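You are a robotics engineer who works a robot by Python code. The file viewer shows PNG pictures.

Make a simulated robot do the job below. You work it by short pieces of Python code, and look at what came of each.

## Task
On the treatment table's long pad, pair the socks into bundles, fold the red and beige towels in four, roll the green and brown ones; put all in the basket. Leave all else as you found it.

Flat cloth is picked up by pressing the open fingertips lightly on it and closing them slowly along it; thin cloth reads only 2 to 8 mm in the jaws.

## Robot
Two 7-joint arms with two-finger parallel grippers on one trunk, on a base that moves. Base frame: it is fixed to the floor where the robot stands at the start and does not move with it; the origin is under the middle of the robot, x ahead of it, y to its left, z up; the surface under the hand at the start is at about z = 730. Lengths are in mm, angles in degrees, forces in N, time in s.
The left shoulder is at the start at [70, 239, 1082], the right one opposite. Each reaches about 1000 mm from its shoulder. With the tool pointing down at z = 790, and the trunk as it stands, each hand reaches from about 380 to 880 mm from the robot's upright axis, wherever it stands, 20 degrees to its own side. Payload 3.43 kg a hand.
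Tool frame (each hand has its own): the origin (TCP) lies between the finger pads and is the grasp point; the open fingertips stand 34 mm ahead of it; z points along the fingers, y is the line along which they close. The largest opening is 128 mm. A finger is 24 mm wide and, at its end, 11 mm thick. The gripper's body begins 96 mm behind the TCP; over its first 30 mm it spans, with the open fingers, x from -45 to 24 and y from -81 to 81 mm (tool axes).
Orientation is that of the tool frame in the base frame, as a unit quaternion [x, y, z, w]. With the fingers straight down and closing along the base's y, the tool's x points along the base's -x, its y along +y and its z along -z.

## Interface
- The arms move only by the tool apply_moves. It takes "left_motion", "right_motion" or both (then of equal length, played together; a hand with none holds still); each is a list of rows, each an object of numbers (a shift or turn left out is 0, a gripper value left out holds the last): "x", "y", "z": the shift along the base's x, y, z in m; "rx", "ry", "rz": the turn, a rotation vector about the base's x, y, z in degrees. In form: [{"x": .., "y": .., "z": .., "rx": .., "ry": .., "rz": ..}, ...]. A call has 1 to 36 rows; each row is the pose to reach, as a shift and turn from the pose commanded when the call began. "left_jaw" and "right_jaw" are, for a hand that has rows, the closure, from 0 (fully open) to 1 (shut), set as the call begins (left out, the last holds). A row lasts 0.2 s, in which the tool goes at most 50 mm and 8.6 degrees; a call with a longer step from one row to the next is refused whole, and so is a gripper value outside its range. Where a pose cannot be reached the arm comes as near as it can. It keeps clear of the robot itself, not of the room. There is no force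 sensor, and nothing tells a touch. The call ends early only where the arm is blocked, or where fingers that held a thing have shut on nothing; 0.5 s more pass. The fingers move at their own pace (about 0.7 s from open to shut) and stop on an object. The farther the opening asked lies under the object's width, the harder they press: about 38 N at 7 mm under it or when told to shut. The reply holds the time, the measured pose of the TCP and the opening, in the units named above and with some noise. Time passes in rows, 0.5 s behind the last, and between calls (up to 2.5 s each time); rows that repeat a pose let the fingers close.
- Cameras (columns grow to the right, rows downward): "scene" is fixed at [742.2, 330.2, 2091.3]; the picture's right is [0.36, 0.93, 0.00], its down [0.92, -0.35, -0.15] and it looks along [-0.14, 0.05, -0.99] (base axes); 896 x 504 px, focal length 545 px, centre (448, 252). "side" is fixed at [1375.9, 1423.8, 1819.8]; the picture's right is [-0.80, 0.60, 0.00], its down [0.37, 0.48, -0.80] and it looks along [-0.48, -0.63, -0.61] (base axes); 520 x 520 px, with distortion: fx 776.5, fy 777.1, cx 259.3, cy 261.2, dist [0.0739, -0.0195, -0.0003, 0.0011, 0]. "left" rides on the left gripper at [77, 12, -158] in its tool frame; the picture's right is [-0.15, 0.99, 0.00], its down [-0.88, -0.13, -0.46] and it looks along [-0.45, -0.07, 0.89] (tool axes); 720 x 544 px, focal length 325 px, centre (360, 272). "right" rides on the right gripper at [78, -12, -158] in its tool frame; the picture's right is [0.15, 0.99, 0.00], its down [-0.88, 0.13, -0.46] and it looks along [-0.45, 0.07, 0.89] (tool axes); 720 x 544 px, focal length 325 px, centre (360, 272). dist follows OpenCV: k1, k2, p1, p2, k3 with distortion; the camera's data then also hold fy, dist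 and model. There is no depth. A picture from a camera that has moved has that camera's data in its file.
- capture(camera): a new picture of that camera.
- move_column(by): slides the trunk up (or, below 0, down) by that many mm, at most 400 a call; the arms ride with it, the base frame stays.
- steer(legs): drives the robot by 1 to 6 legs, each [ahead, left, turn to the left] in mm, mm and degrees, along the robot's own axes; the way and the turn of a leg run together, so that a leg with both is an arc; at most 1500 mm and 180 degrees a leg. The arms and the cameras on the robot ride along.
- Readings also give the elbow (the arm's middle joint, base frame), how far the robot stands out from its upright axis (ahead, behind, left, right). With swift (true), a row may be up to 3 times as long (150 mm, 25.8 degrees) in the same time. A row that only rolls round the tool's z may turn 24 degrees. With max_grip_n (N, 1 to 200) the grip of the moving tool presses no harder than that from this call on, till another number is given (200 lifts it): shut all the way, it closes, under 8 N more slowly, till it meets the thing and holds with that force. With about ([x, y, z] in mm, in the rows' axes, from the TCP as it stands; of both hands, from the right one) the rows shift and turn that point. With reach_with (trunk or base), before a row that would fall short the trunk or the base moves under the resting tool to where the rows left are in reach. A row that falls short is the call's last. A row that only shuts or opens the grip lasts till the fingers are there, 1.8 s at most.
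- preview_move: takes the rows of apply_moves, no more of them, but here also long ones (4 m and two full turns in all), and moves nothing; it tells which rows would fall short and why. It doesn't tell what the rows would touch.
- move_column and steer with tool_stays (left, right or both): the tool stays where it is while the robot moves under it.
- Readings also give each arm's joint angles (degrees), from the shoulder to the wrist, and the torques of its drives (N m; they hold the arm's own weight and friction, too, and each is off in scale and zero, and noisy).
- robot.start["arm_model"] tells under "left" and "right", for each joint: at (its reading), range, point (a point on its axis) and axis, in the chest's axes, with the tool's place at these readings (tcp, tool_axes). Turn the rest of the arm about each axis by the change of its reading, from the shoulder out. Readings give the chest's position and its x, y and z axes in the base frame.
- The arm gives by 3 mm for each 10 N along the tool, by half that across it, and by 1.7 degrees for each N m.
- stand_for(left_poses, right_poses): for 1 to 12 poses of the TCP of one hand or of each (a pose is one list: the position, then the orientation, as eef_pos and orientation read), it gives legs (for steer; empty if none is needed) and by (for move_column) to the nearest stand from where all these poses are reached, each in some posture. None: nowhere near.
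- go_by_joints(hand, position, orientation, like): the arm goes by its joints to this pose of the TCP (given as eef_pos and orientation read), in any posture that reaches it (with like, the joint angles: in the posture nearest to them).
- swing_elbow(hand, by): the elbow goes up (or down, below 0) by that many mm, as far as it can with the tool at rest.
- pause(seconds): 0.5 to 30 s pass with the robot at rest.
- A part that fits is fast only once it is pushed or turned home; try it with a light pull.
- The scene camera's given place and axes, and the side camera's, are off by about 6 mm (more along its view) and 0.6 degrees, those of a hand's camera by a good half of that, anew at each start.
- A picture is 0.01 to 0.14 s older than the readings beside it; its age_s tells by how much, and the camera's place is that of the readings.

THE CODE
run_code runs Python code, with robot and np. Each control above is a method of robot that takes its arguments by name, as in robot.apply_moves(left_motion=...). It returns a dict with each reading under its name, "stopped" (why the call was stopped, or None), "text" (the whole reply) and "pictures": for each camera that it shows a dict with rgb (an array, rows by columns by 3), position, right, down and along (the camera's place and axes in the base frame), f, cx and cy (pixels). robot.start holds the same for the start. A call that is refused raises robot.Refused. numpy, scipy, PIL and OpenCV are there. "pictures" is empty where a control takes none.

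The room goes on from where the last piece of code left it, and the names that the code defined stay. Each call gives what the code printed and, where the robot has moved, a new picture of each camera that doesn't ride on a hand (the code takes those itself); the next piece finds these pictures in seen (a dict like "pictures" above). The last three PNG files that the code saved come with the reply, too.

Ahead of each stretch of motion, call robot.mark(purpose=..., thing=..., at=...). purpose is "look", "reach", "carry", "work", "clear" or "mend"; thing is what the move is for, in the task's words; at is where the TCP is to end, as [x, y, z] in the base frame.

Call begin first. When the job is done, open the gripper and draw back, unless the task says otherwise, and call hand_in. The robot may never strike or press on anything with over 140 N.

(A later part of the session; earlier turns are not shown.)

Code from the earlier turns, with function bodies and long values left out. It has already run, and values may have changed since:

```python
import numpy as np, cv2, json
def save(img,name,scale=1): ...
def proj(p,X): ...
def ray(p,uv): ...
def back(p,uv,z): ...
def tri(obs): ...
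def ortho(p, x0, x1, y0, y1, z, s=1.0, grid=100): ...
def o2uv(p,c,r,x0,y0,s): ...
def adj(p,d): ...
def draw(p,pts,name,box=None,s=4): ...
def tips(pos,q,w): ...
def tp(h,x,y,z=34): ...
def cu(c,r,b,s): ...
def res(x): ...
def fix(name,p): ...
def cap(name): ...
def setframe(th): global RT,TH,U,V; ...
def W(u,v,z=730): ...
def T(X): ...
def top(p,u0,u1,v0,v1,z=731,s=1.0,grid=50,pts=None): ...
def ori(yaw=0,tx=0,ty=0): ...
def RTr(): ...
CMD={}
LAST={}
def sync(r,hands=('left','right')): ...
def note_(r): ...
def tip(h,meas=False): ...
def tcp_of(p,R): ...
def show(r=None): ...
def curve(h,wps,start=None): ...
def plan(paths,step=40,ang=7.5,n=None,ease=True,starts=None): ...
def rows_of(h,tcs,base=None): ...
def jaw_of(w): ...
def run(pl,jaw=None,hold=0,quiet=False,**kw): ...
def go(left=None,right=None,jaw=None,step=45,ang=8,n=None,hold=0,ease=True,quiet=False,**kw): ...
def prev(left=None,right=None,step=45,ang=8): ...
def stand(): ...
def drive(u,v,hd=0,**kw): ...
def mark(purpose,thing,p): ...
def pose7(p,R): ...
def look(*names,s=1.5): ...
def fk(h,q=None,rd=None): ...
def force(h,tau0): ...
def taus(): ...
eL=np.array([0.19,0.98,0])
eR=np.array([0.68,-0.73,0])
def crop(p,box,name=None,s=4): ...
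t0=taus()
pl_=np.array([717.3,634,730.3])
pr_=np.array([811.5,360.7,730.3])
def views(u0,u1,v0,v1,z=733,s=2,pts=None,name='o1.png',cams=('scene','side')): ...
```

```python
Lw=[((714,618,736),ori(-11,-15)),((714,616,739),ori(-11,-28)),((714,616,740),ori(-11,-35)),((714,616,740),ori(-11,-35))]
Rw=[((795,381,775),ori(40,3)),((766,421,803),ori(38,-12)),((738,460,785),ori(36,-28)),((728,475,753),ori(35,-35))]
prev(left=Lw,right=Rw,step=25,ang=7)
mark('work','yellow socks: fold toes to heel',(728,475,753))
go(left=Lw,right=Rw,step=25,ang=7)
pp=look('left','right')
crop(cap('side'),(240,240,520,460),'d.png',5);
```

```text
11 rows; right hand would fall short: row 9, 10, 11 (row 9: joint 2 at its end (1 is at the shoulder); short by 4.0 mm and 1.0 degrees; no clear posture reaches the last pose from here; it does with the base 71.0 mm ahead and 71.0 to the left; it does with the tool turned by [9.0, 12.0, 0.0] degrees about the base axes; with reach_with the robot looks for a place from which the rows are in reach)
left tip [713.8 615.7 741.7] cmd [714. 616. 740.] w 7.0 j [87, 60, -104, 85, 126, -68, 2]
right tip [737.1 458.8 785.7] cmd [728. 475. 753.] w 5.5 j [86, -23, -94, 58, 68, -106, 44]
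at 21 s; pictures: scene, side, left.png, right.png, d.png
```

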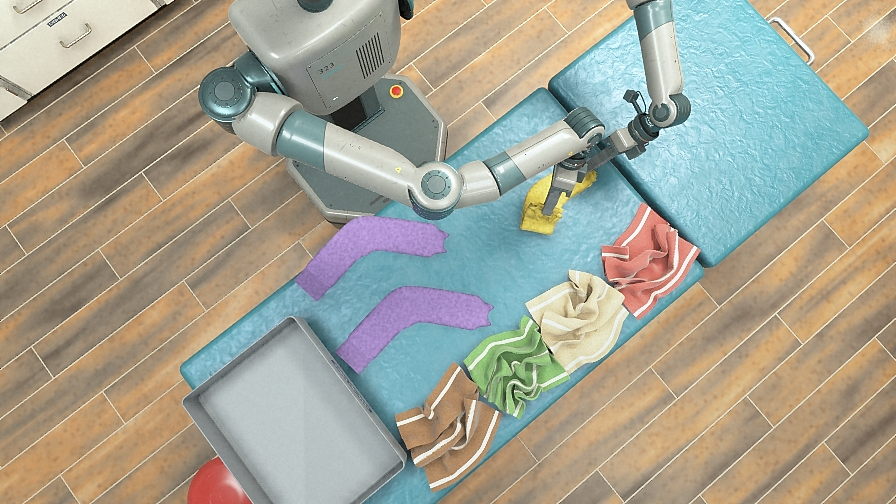

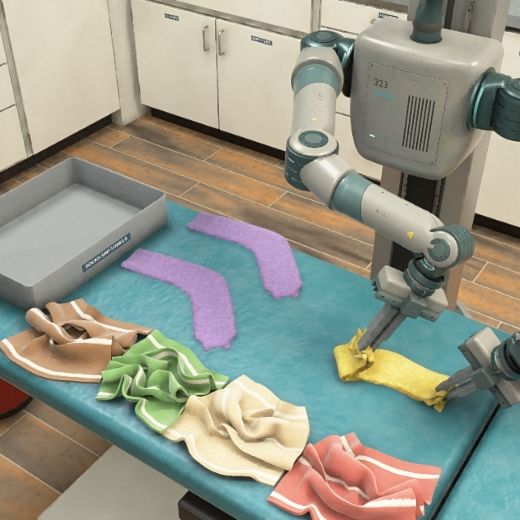

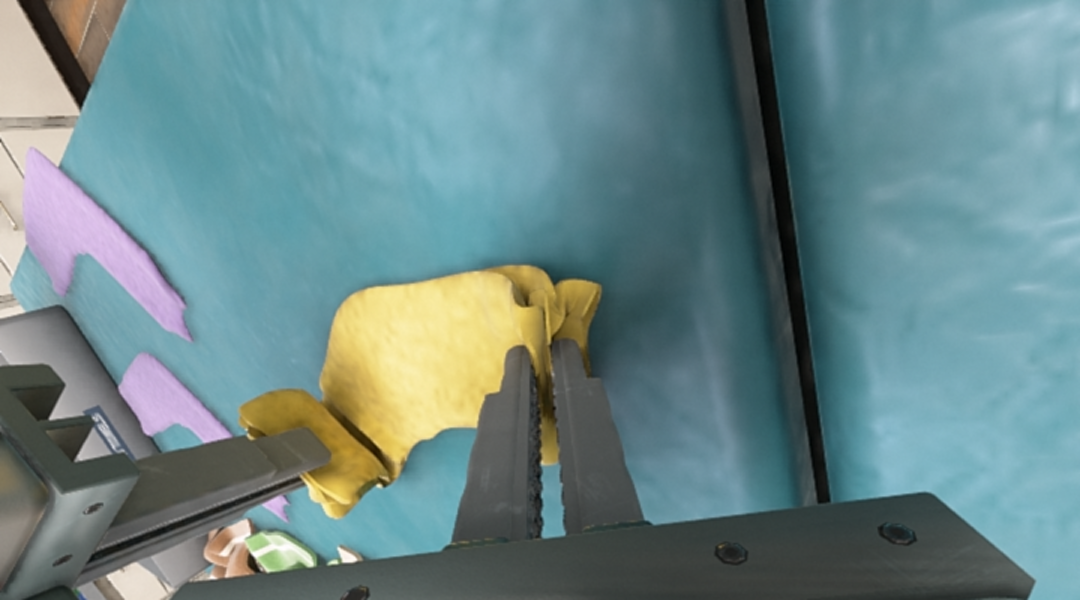

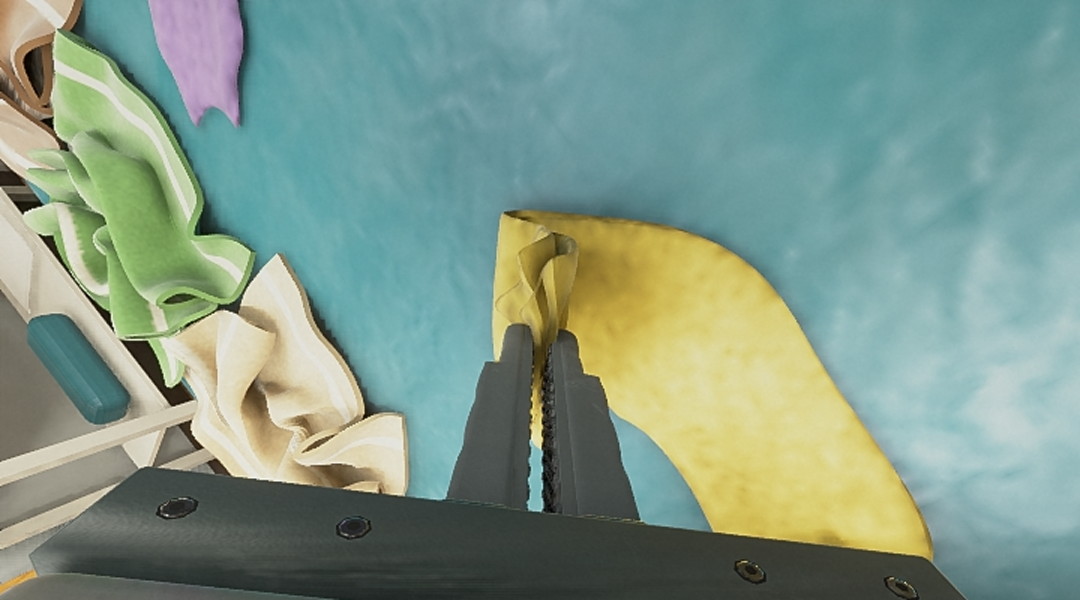

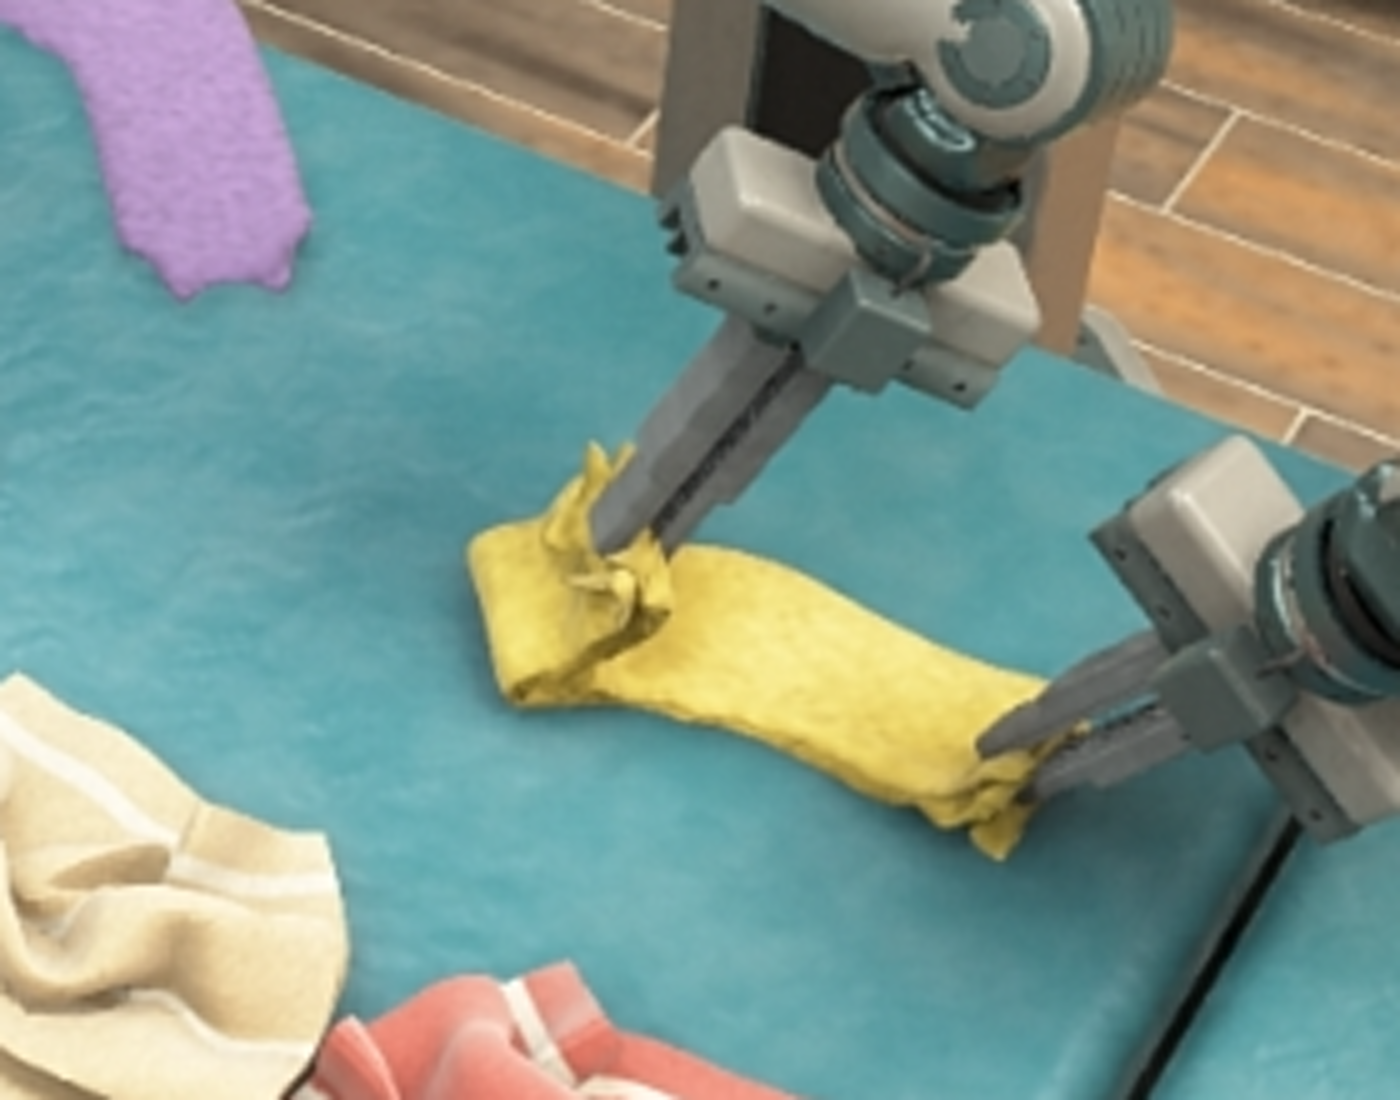

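```python
print(LAST['text'][:700])
sync(LAST)
def run(pl,jaw=None,hold=0,quiet=False,check=True,**kw):
    pl={h:list(v)+[v[-1]]*hold for h,v in pl.items()}
    n=len(next(iter(pl.values()))); k=int(np.ceil(n/36)); m=int(np.ceil(n/k))
    if check:
        idx=np.unique(np.round(np.linspace(0,n-1,min(n,36))).astype(int))
        t=robot.preview_move(**{h+'_motion':rows_of(h,[pl[h][i] for i in idx]) for h in pl})['text']
        if 'every row is in reach' not in t: raise RuntimeError('not moved: %d rows; '%n+t)
    for i in range(0,n,m):
        a=dict(kw)
        for h in pl:
            a[h+'_motion']=rows_of(h,pl[h][i:i+m])
            if jaw and h in jaw and i==0: a[h+'_jaw']=jaw_of(jaw[h])
        r=robot.apply_moves(**a); note_(r)
        if r['stopped'] or 'short' in r['text']:
            sync(r,list(pl)); show(); raise RuntimeError('stopped: '+str(r['stopped'])+r['text'][:400])
        for h in pl: CMD[h]=pl[h][min(i+m,n)-1]
    if not quiet: show()
    return r
print(tip('right')[1].apply([0,0,1]))
for tx in(-22,-18,-14): prev(right=[((732,470,772),ori(36,-22)),((727,477,752),ori(35,tx))],step=25)
```

```text
time: 19.3
left_eef_pos: [480.4, 828.7, 769.6]
left_orientation: [-0.062, 0.952, -0.298, 0.02]
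left_gripper_width: 7.0
left_joint angles: [87.2, 60.5, -103.9, 85.3, 126.1, -68.5, 1.5]
left_joint torques: [21.35, 0.78, 10.42, -0.14, 0.56, -0.04, 0.1]
left_elbow: [135.0, 961.0, 1063.0]
right_eef_pos: [541.7, 677.3, 815.8]
right_orientation: [-0.444, 0.863, -0.214, 0.11]
right_gripper_width: 5.5
right_joint angles: [86.0, -23.0, -94.2, 58.2, 68.2, -105.5, 43.8]
right_joint torques: [24.16, 0.77, 3.49, -2.36, -0.43, -0.24, -0.03]
right_elbow: [476.0, 401.0, 1053.0]
right hand out of reach, approached as far as the arm can: row 9 (row 9: joint 2 at its end (1 is at the shoulder); short by 4.0 mm 
[ 0.3 -0.4 -0.9]
2 rows; every row is in reach
2 rows; every row is in reach
2 rows; every row is in reach
at 22 s; pictures: scene, side
```

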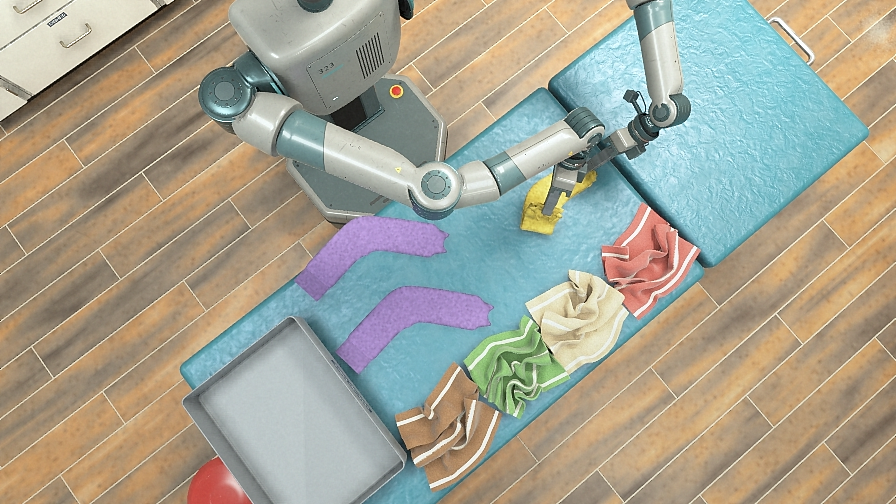

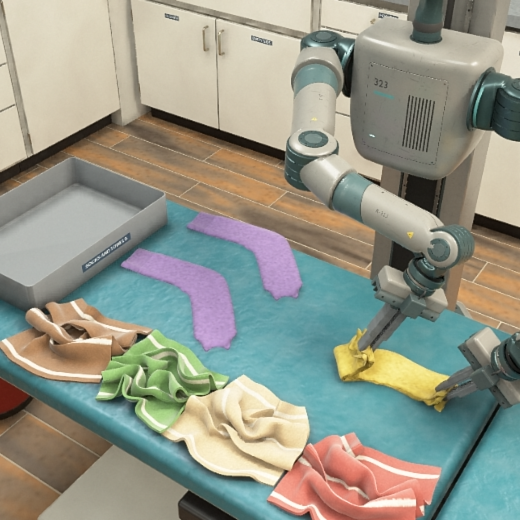

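```python
go(right=[((731,471,772),ori(36,-23)),((724,482,749),ori(35,-20))],step=20)
mark('clear','yellow socks',(740,280,840))
go(right=[((724,482,749),None)],n=1,jaw={'right':30},quiet=True)
go(right=[((719,489,790),ori(33,-14)),((728,420,835),ori(10,0)),((740,280,840),ori(-30,0))])
views(600,900,300,700,734,2.5)
crop(cap('side'),(240,240,520,460),'d.png',5);
```

```text
left tip [713.7 615.9 741.5] cmd [713.8 615.7 741.7] w 7.0 j [87, 60, -104, 85, 126, -68, 2]
right tip [724.1 482.6 748.7] cmd [724. 482. 749.] w 5.5 j [82, -23, -92, 56, 68, -101, 44]
left tip [713.8 616.  741.4] cmd [713.8 615.7 741.7] w 7.0 j [87, 61, -104, 85, 126, -69, 1]
right tip [740.2 280.8 839.8] cmd [740. 280. 840.] w 29.6 j [86, 14, -80, 90, 86, -99, 106]
at 27 s; pictures: scene, side, o1.png, d.png
```

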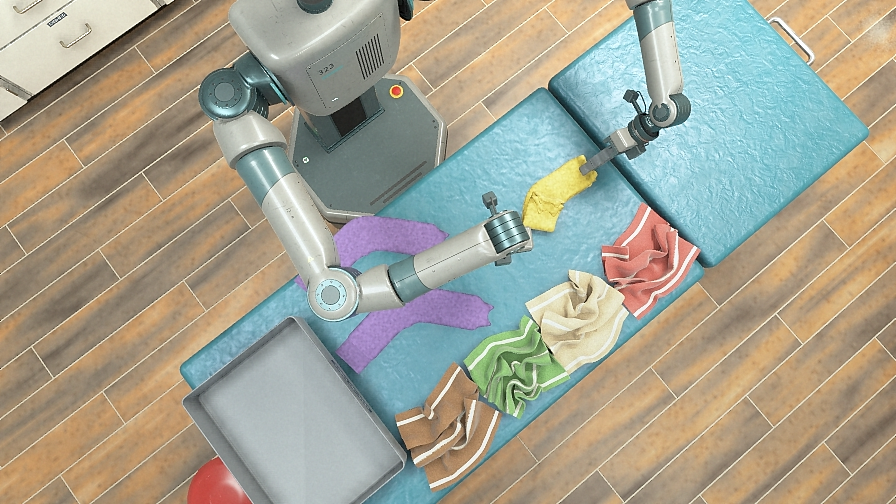

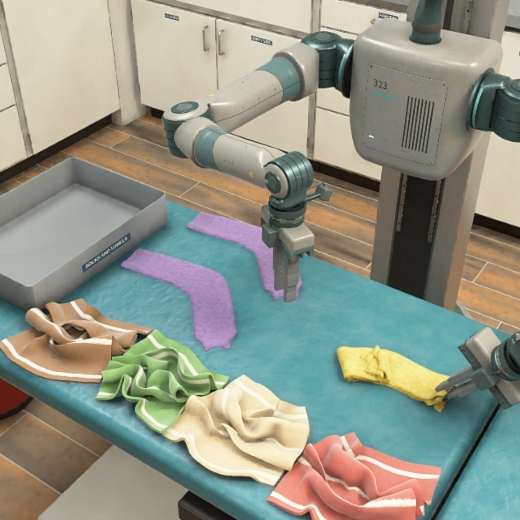

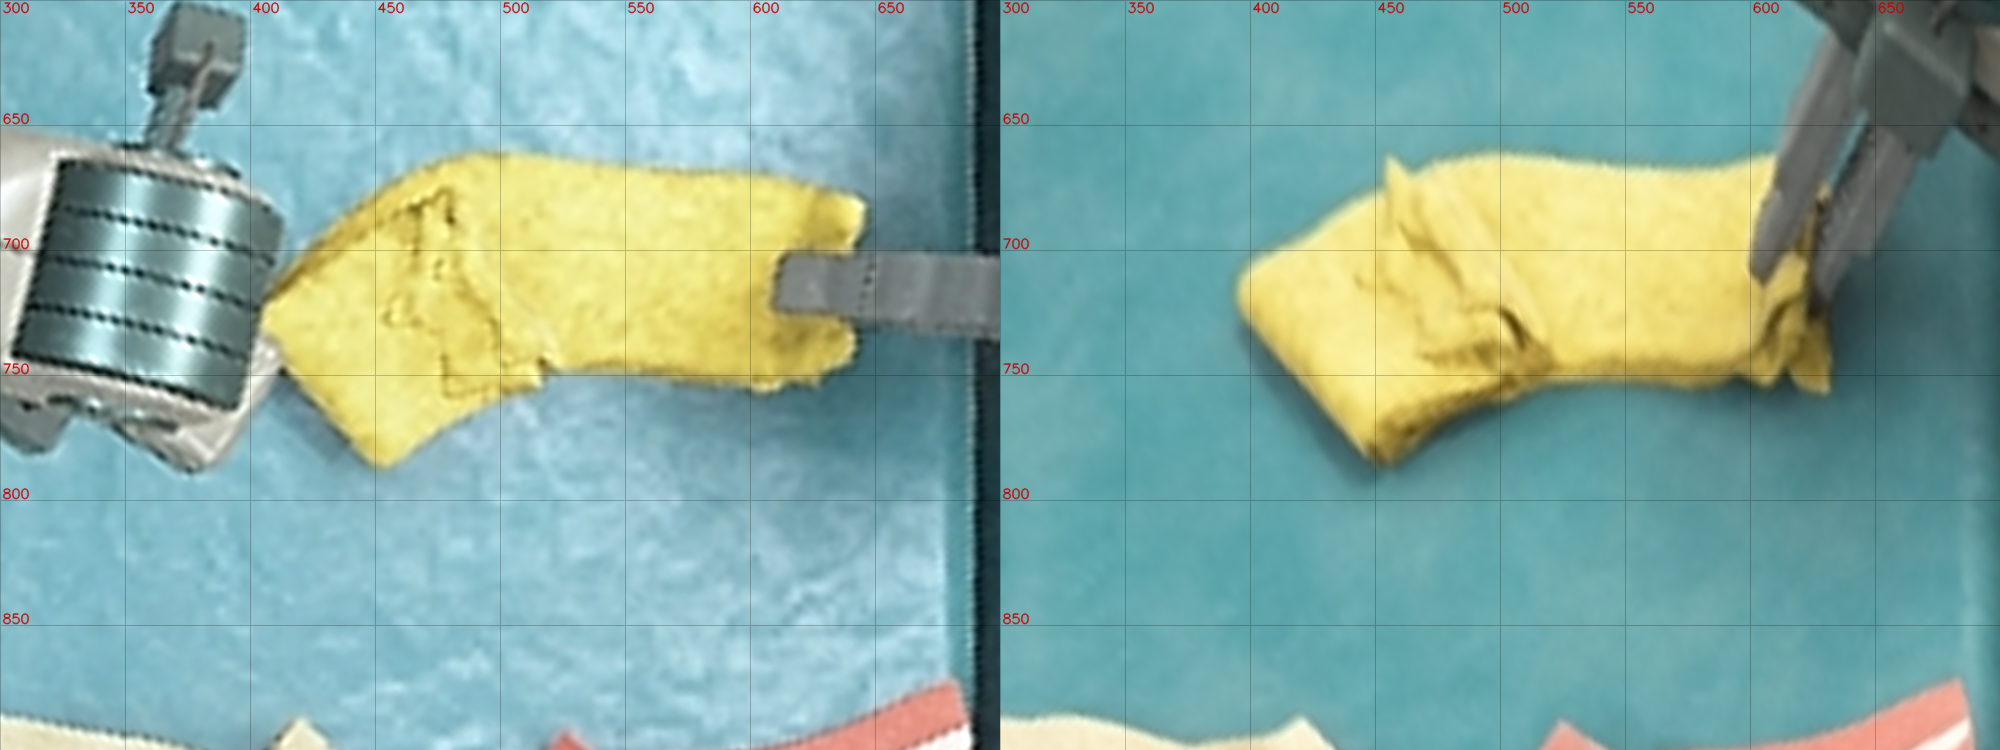

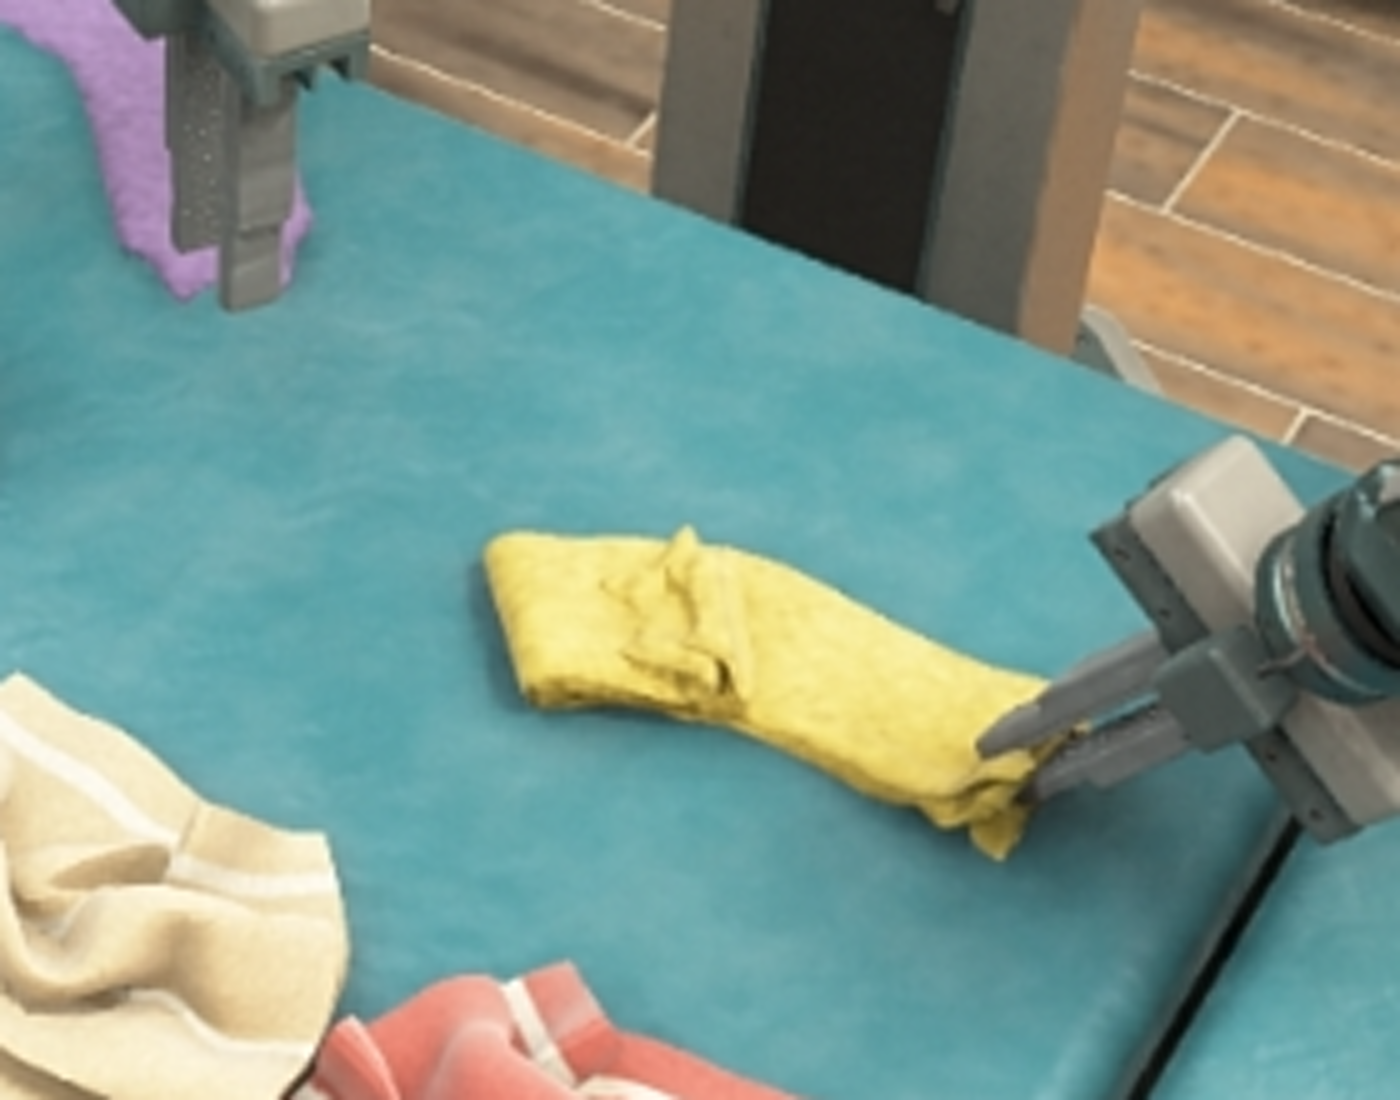

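```python
mark('work','yellow socks: fold legs over',(744,446,764))
go(left=[((712,597,792),ori(-8,-25)),((712,532,826),ori(8,-5)),((728,476,803),ori(26,12)),((745,445,763),ori(35,22))],
   right=[((738,255,842),ori(-38)),((736,225,845),ori(-46)),((735,200,848),ori(-52)),((735,195,848),ori(-54))],jaw={'right':112},step=25,ang=7)
pp=look('left')
crop(cap('side'),(240,240,520,460),'d.png',5);
```

```text
left tip [744.6 444.4 762.4] cmd [745. 445. 763.] w 6.6 j [101, 17, -120, 82, 106, -87, 93]
right tip [735.1 194.9 847.6] cmd [735. 195. 848.] w 111.5 j [86, 24, -78, 97, 87, -101, 127]
at 32 s; pictures: scene, side, left.png, d.png
```

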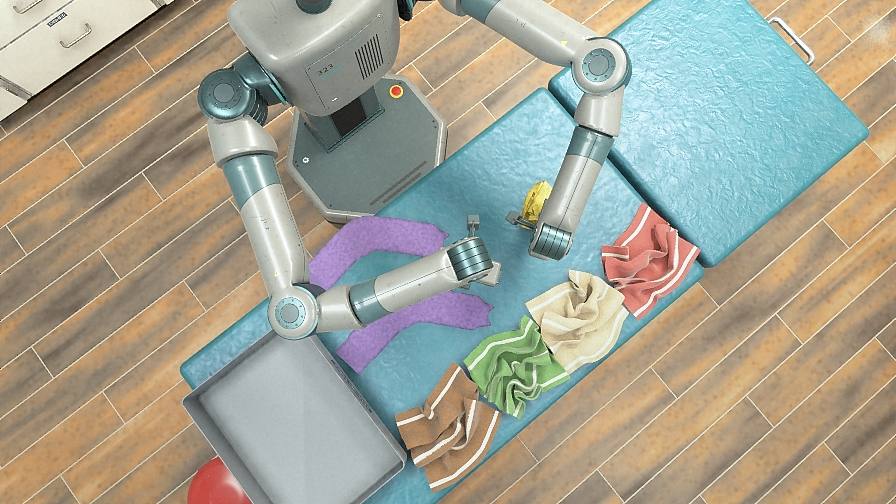

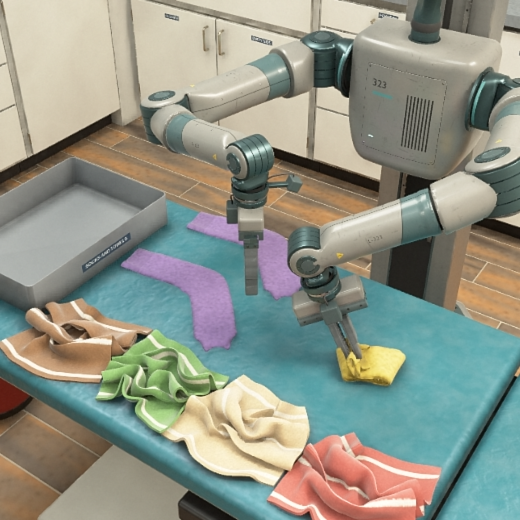

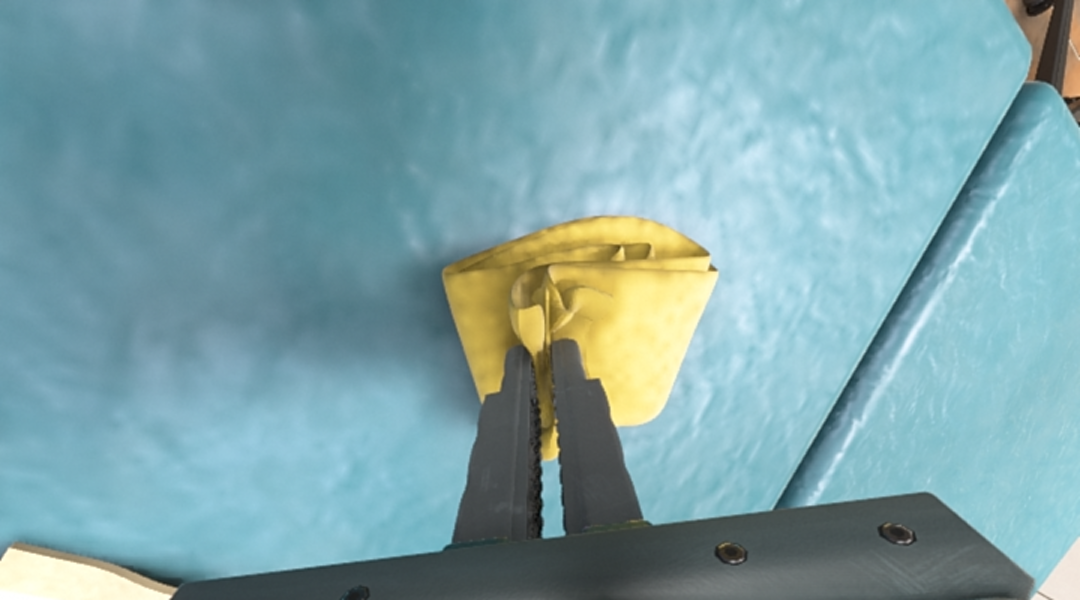

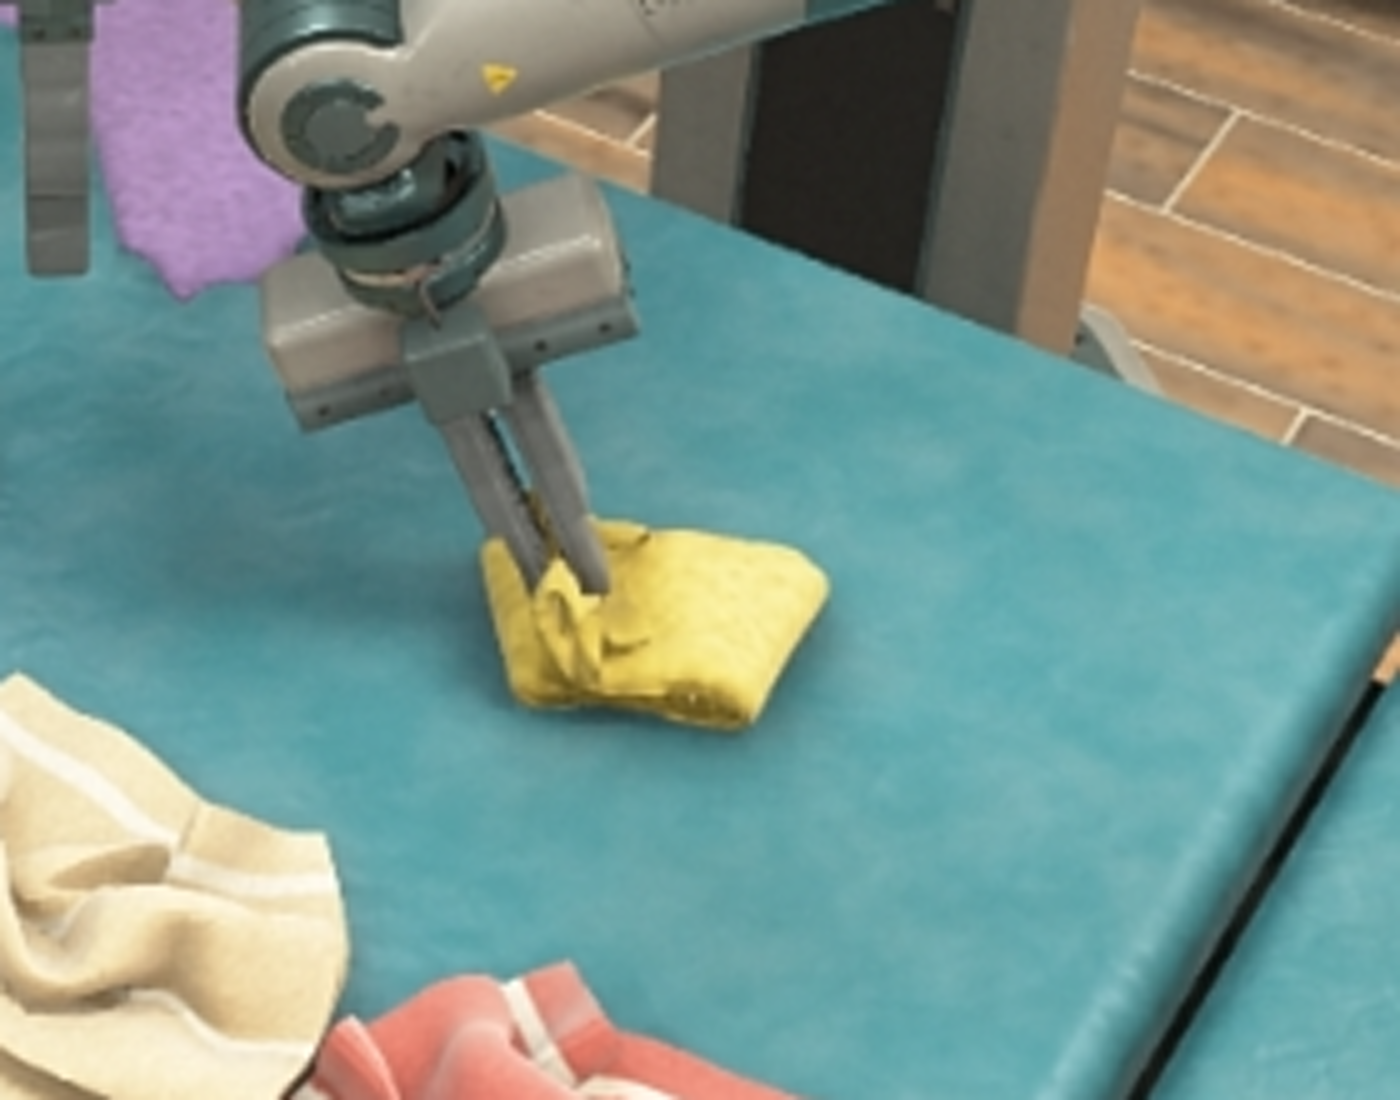

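```python
mark('clear','yellow bundle',(630,680,850))
go(left=[((747,442,761),None)],n=1,jaw={'left':30},quiet=True)
go(left=[((757,430,800),ori(35,18)),((720,520,845),ori(20,5)),((630,680,850),ori(0,0))])
views(600,900,300,700,740,2.5)
crop(cap('side'),(240,240,520,460),'d.png',5);
```

```text
left tip [629.4 680.3 849.7] cmd [630. 680. 850.] w 29.6 j [117, 68, -117, 117, 98, -84, 46]
right tip [734.7 196.2 847.8] cmd [735. 195. 848.] w 111.5 j [86, 24, -78, 97, 87, -101, 127]
at 37 s; pictures: scene, side, o1.png, d.png
```

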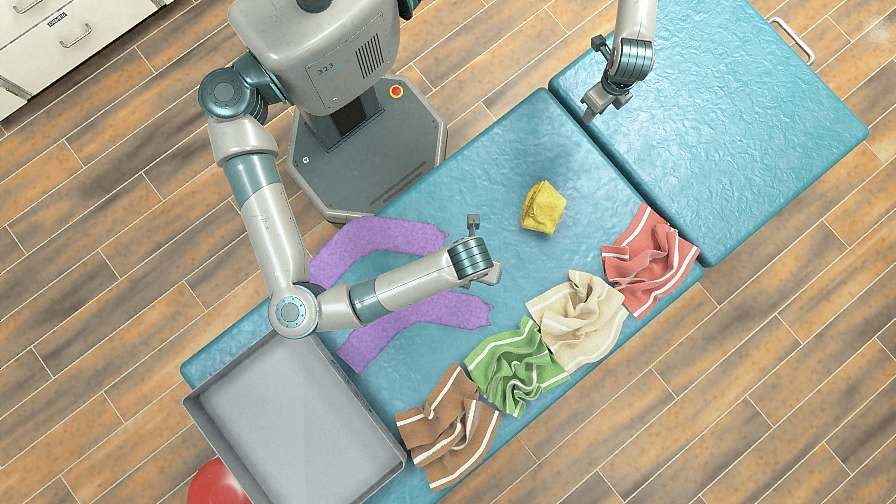

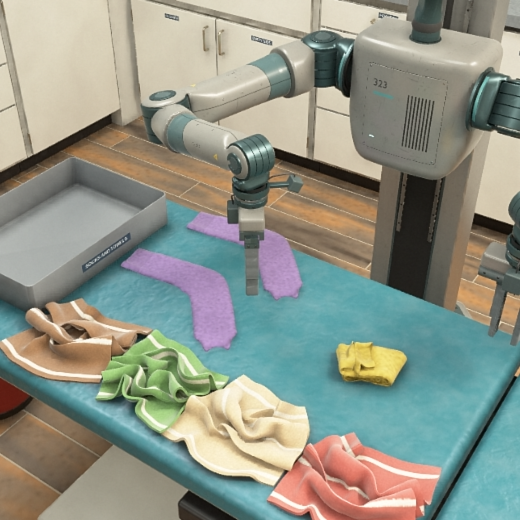

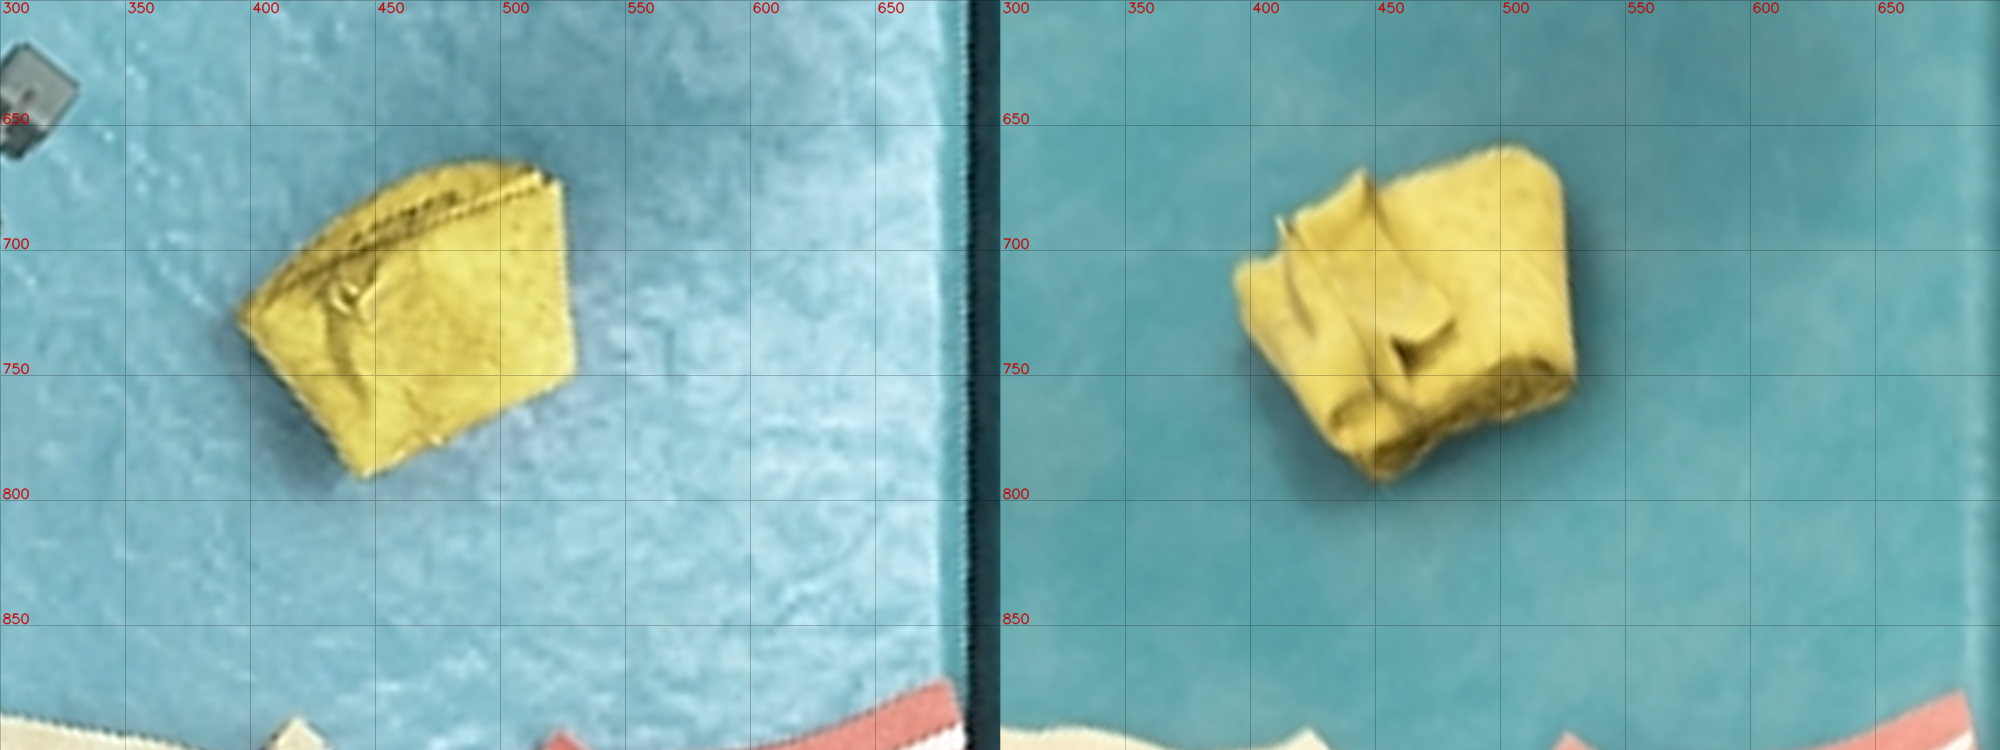

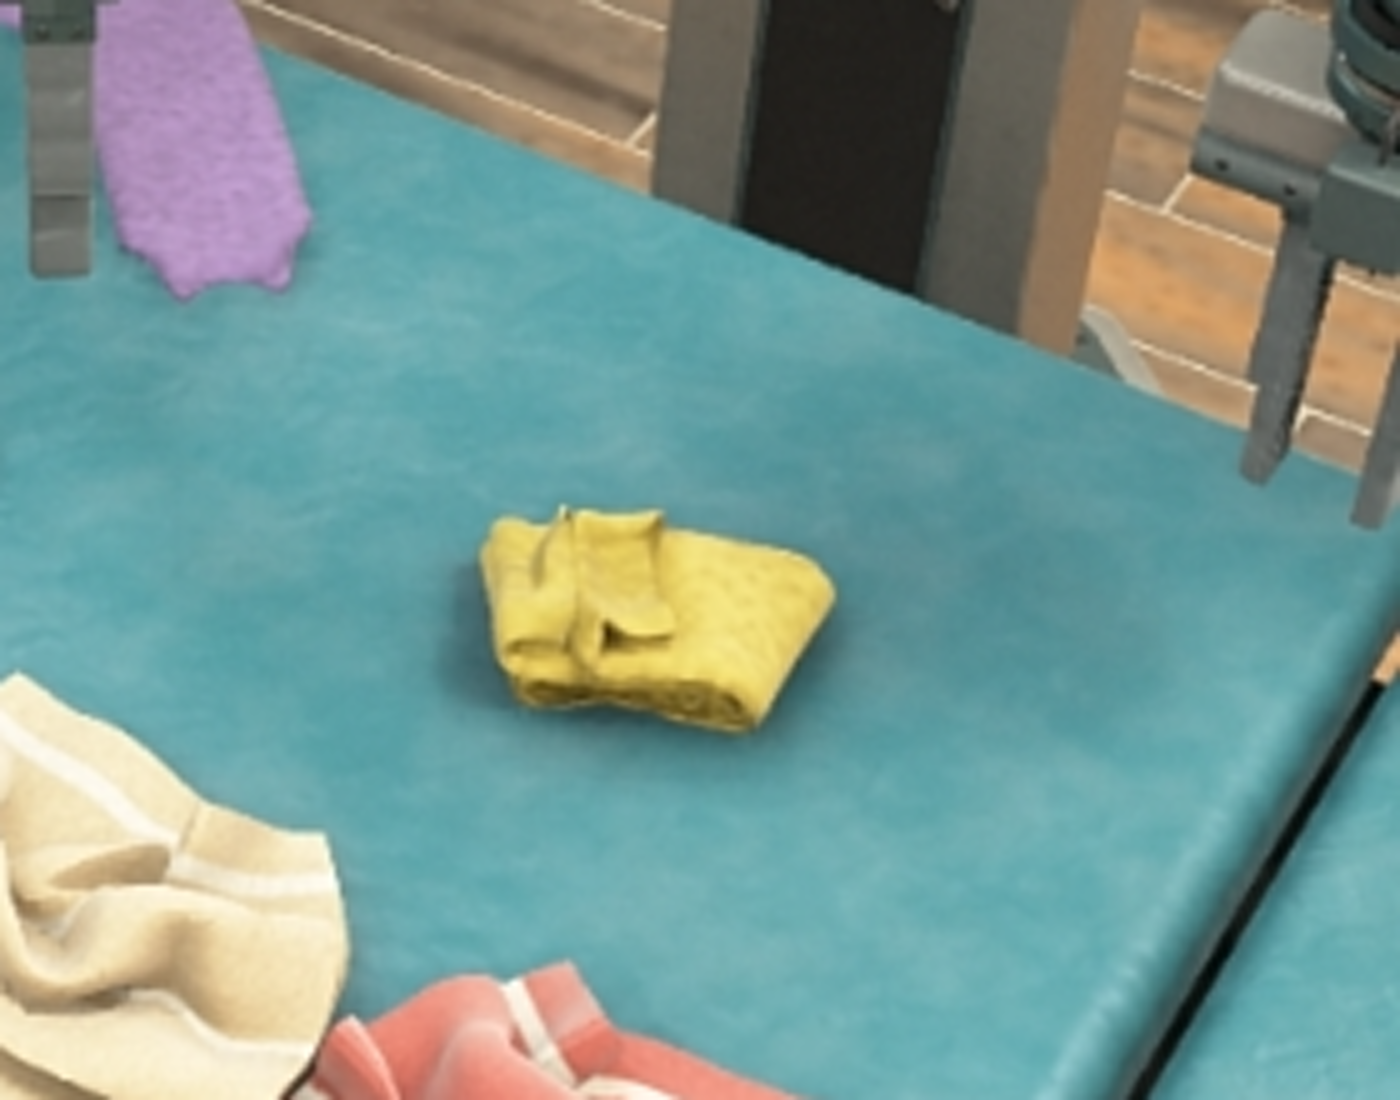

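```python
mark('reach','yellow bundle',(725,468,732))
go(right=[((728,400,835),ori(-62)),((725,464,785),ori(-67)),((725,468,732),None)],jaw={'right':118})
pp=look('right')
go(right=[((725,468,732),None)],n=1,hold=3,jaw={'right':0},max_grip_n=6)
save(cap('right')['rgb'][:400],'r2.png',1.5)
crop(cap('side'),(240,240,520,460),'d.png',4);
```

```text
left tip [629.3 679.9 849.8] cmd [630. 680. 850.] w 29.6 j [117, 68, -117, 117, 98, -84, 46]
right tip [724.3 469.2 731.4] cmd [725. 468. 732.] w 118.6 j [79, -11, -85, 64, 77, -91, 142]
left tip [629.3 679.7 849.8] cmd [630. 680. 850.] w 29.6 j [117, 68, -117, 117, 98, -84, 46]
right tip [724.6 468.9 731.4] cmd [725. 468. 732.] w 28.5 j [80, -11, -86, 64, 78, -90, 142]
at 46 s; pictures: scene, side, right.png, r2.png, d.png
```

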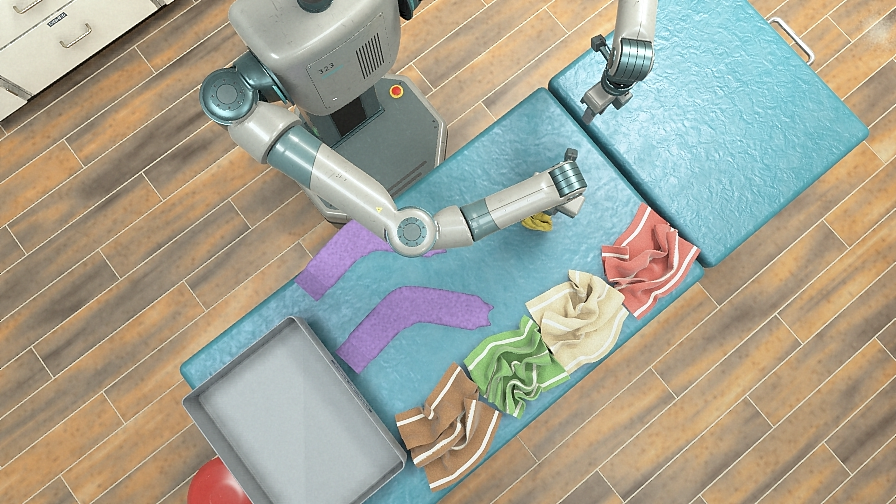

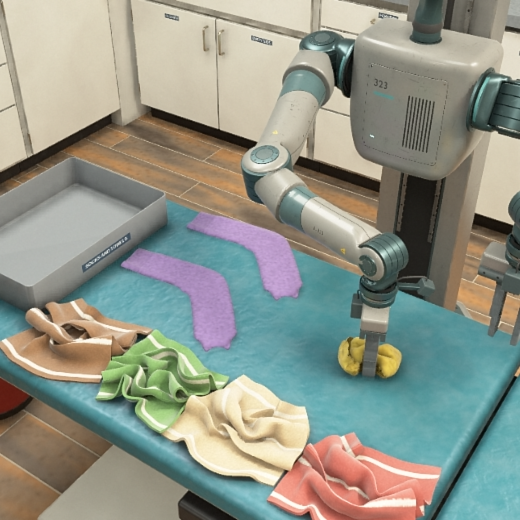

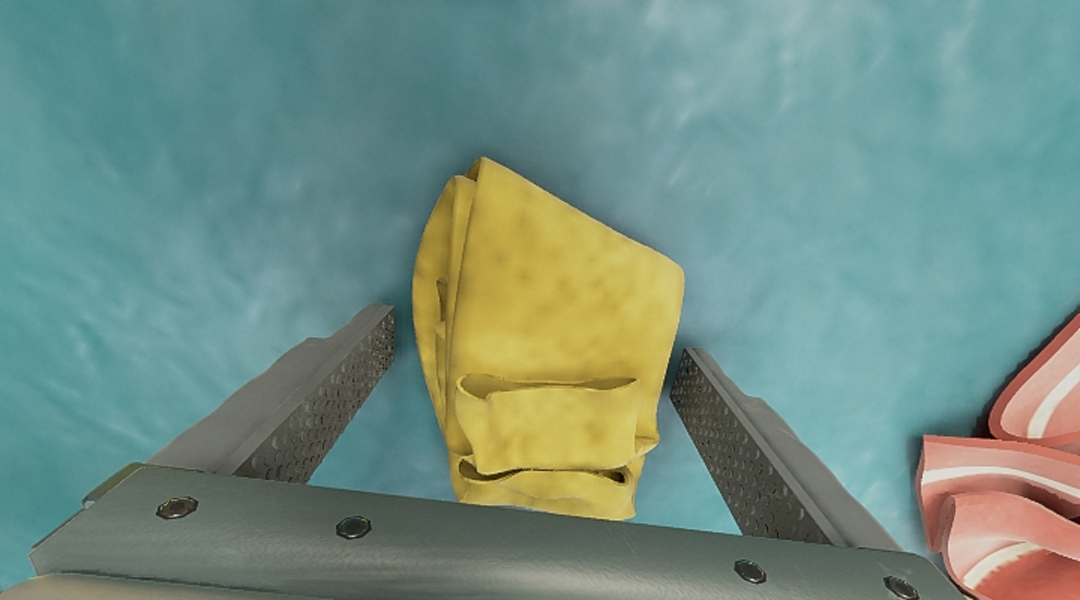

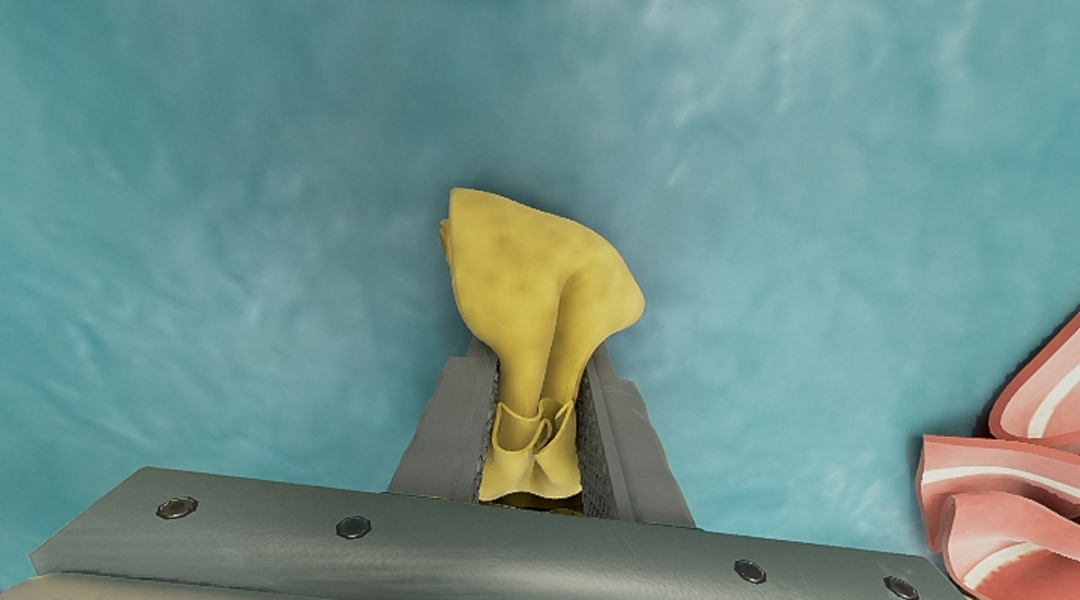

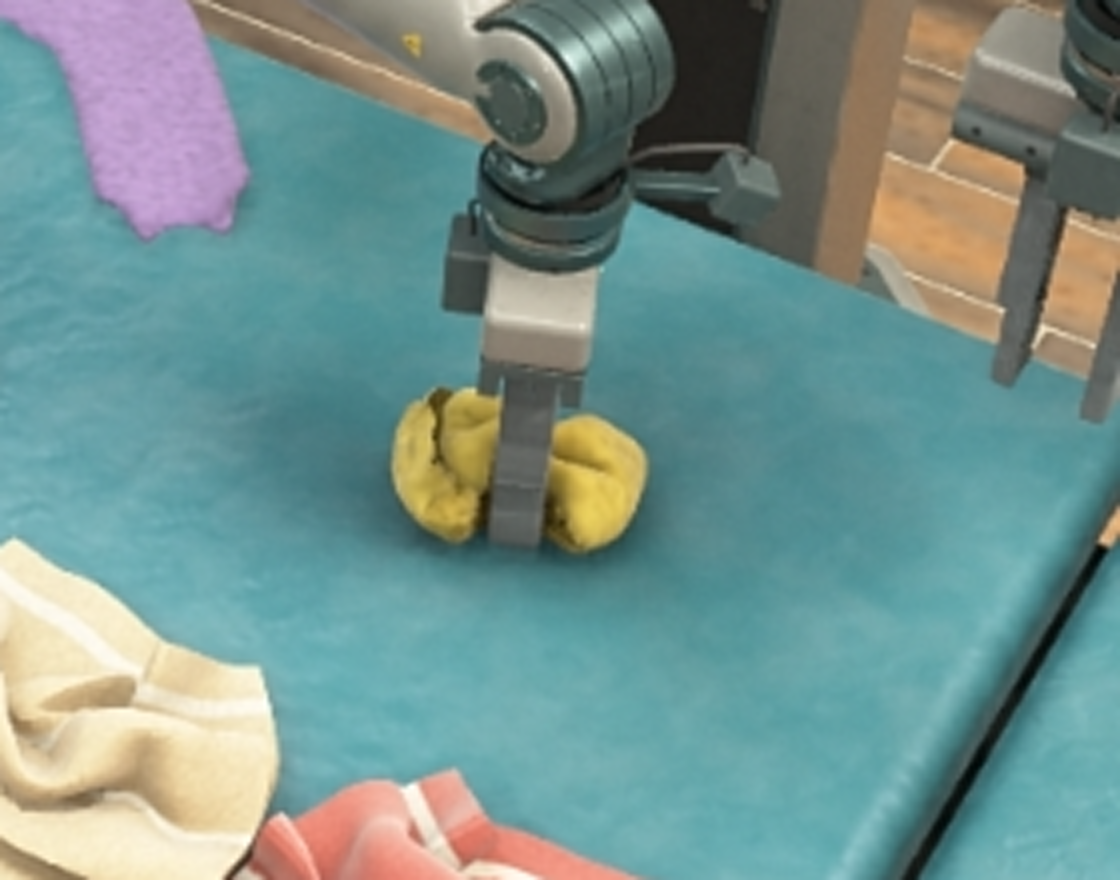

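```python
mark('carry','yellow bundle',(628,-410,738))
go(right=[((722,440,800),None),((690,150,865),ori(-73)),((640,-250,865),ori(-86)),((628,-400,820),ori(-90)),((628,-410,739),None)],
   left=[((630,670,850),None),((622,560,850),ori(-12)),((612,340,840),ori(-32)),((608,230,810),ori(-42)),((607.5,195,790),ori(-45))],jaw={'left':44},step=48)
pp=look('right')
```

```text
left tip [606.7 194.5 789.6] cmd [607.5 195.  790. ] w 43.7 j [102, 5, -107, 107, 98, -71, 53]
right tip [ 627.3 -410.7  738.3] cmd [ 628. -410.  739.] w 25.4 j [71, 82, -79, 84, 88, -82, 92]
at 53 s; pictures: scene, side, right.png
```

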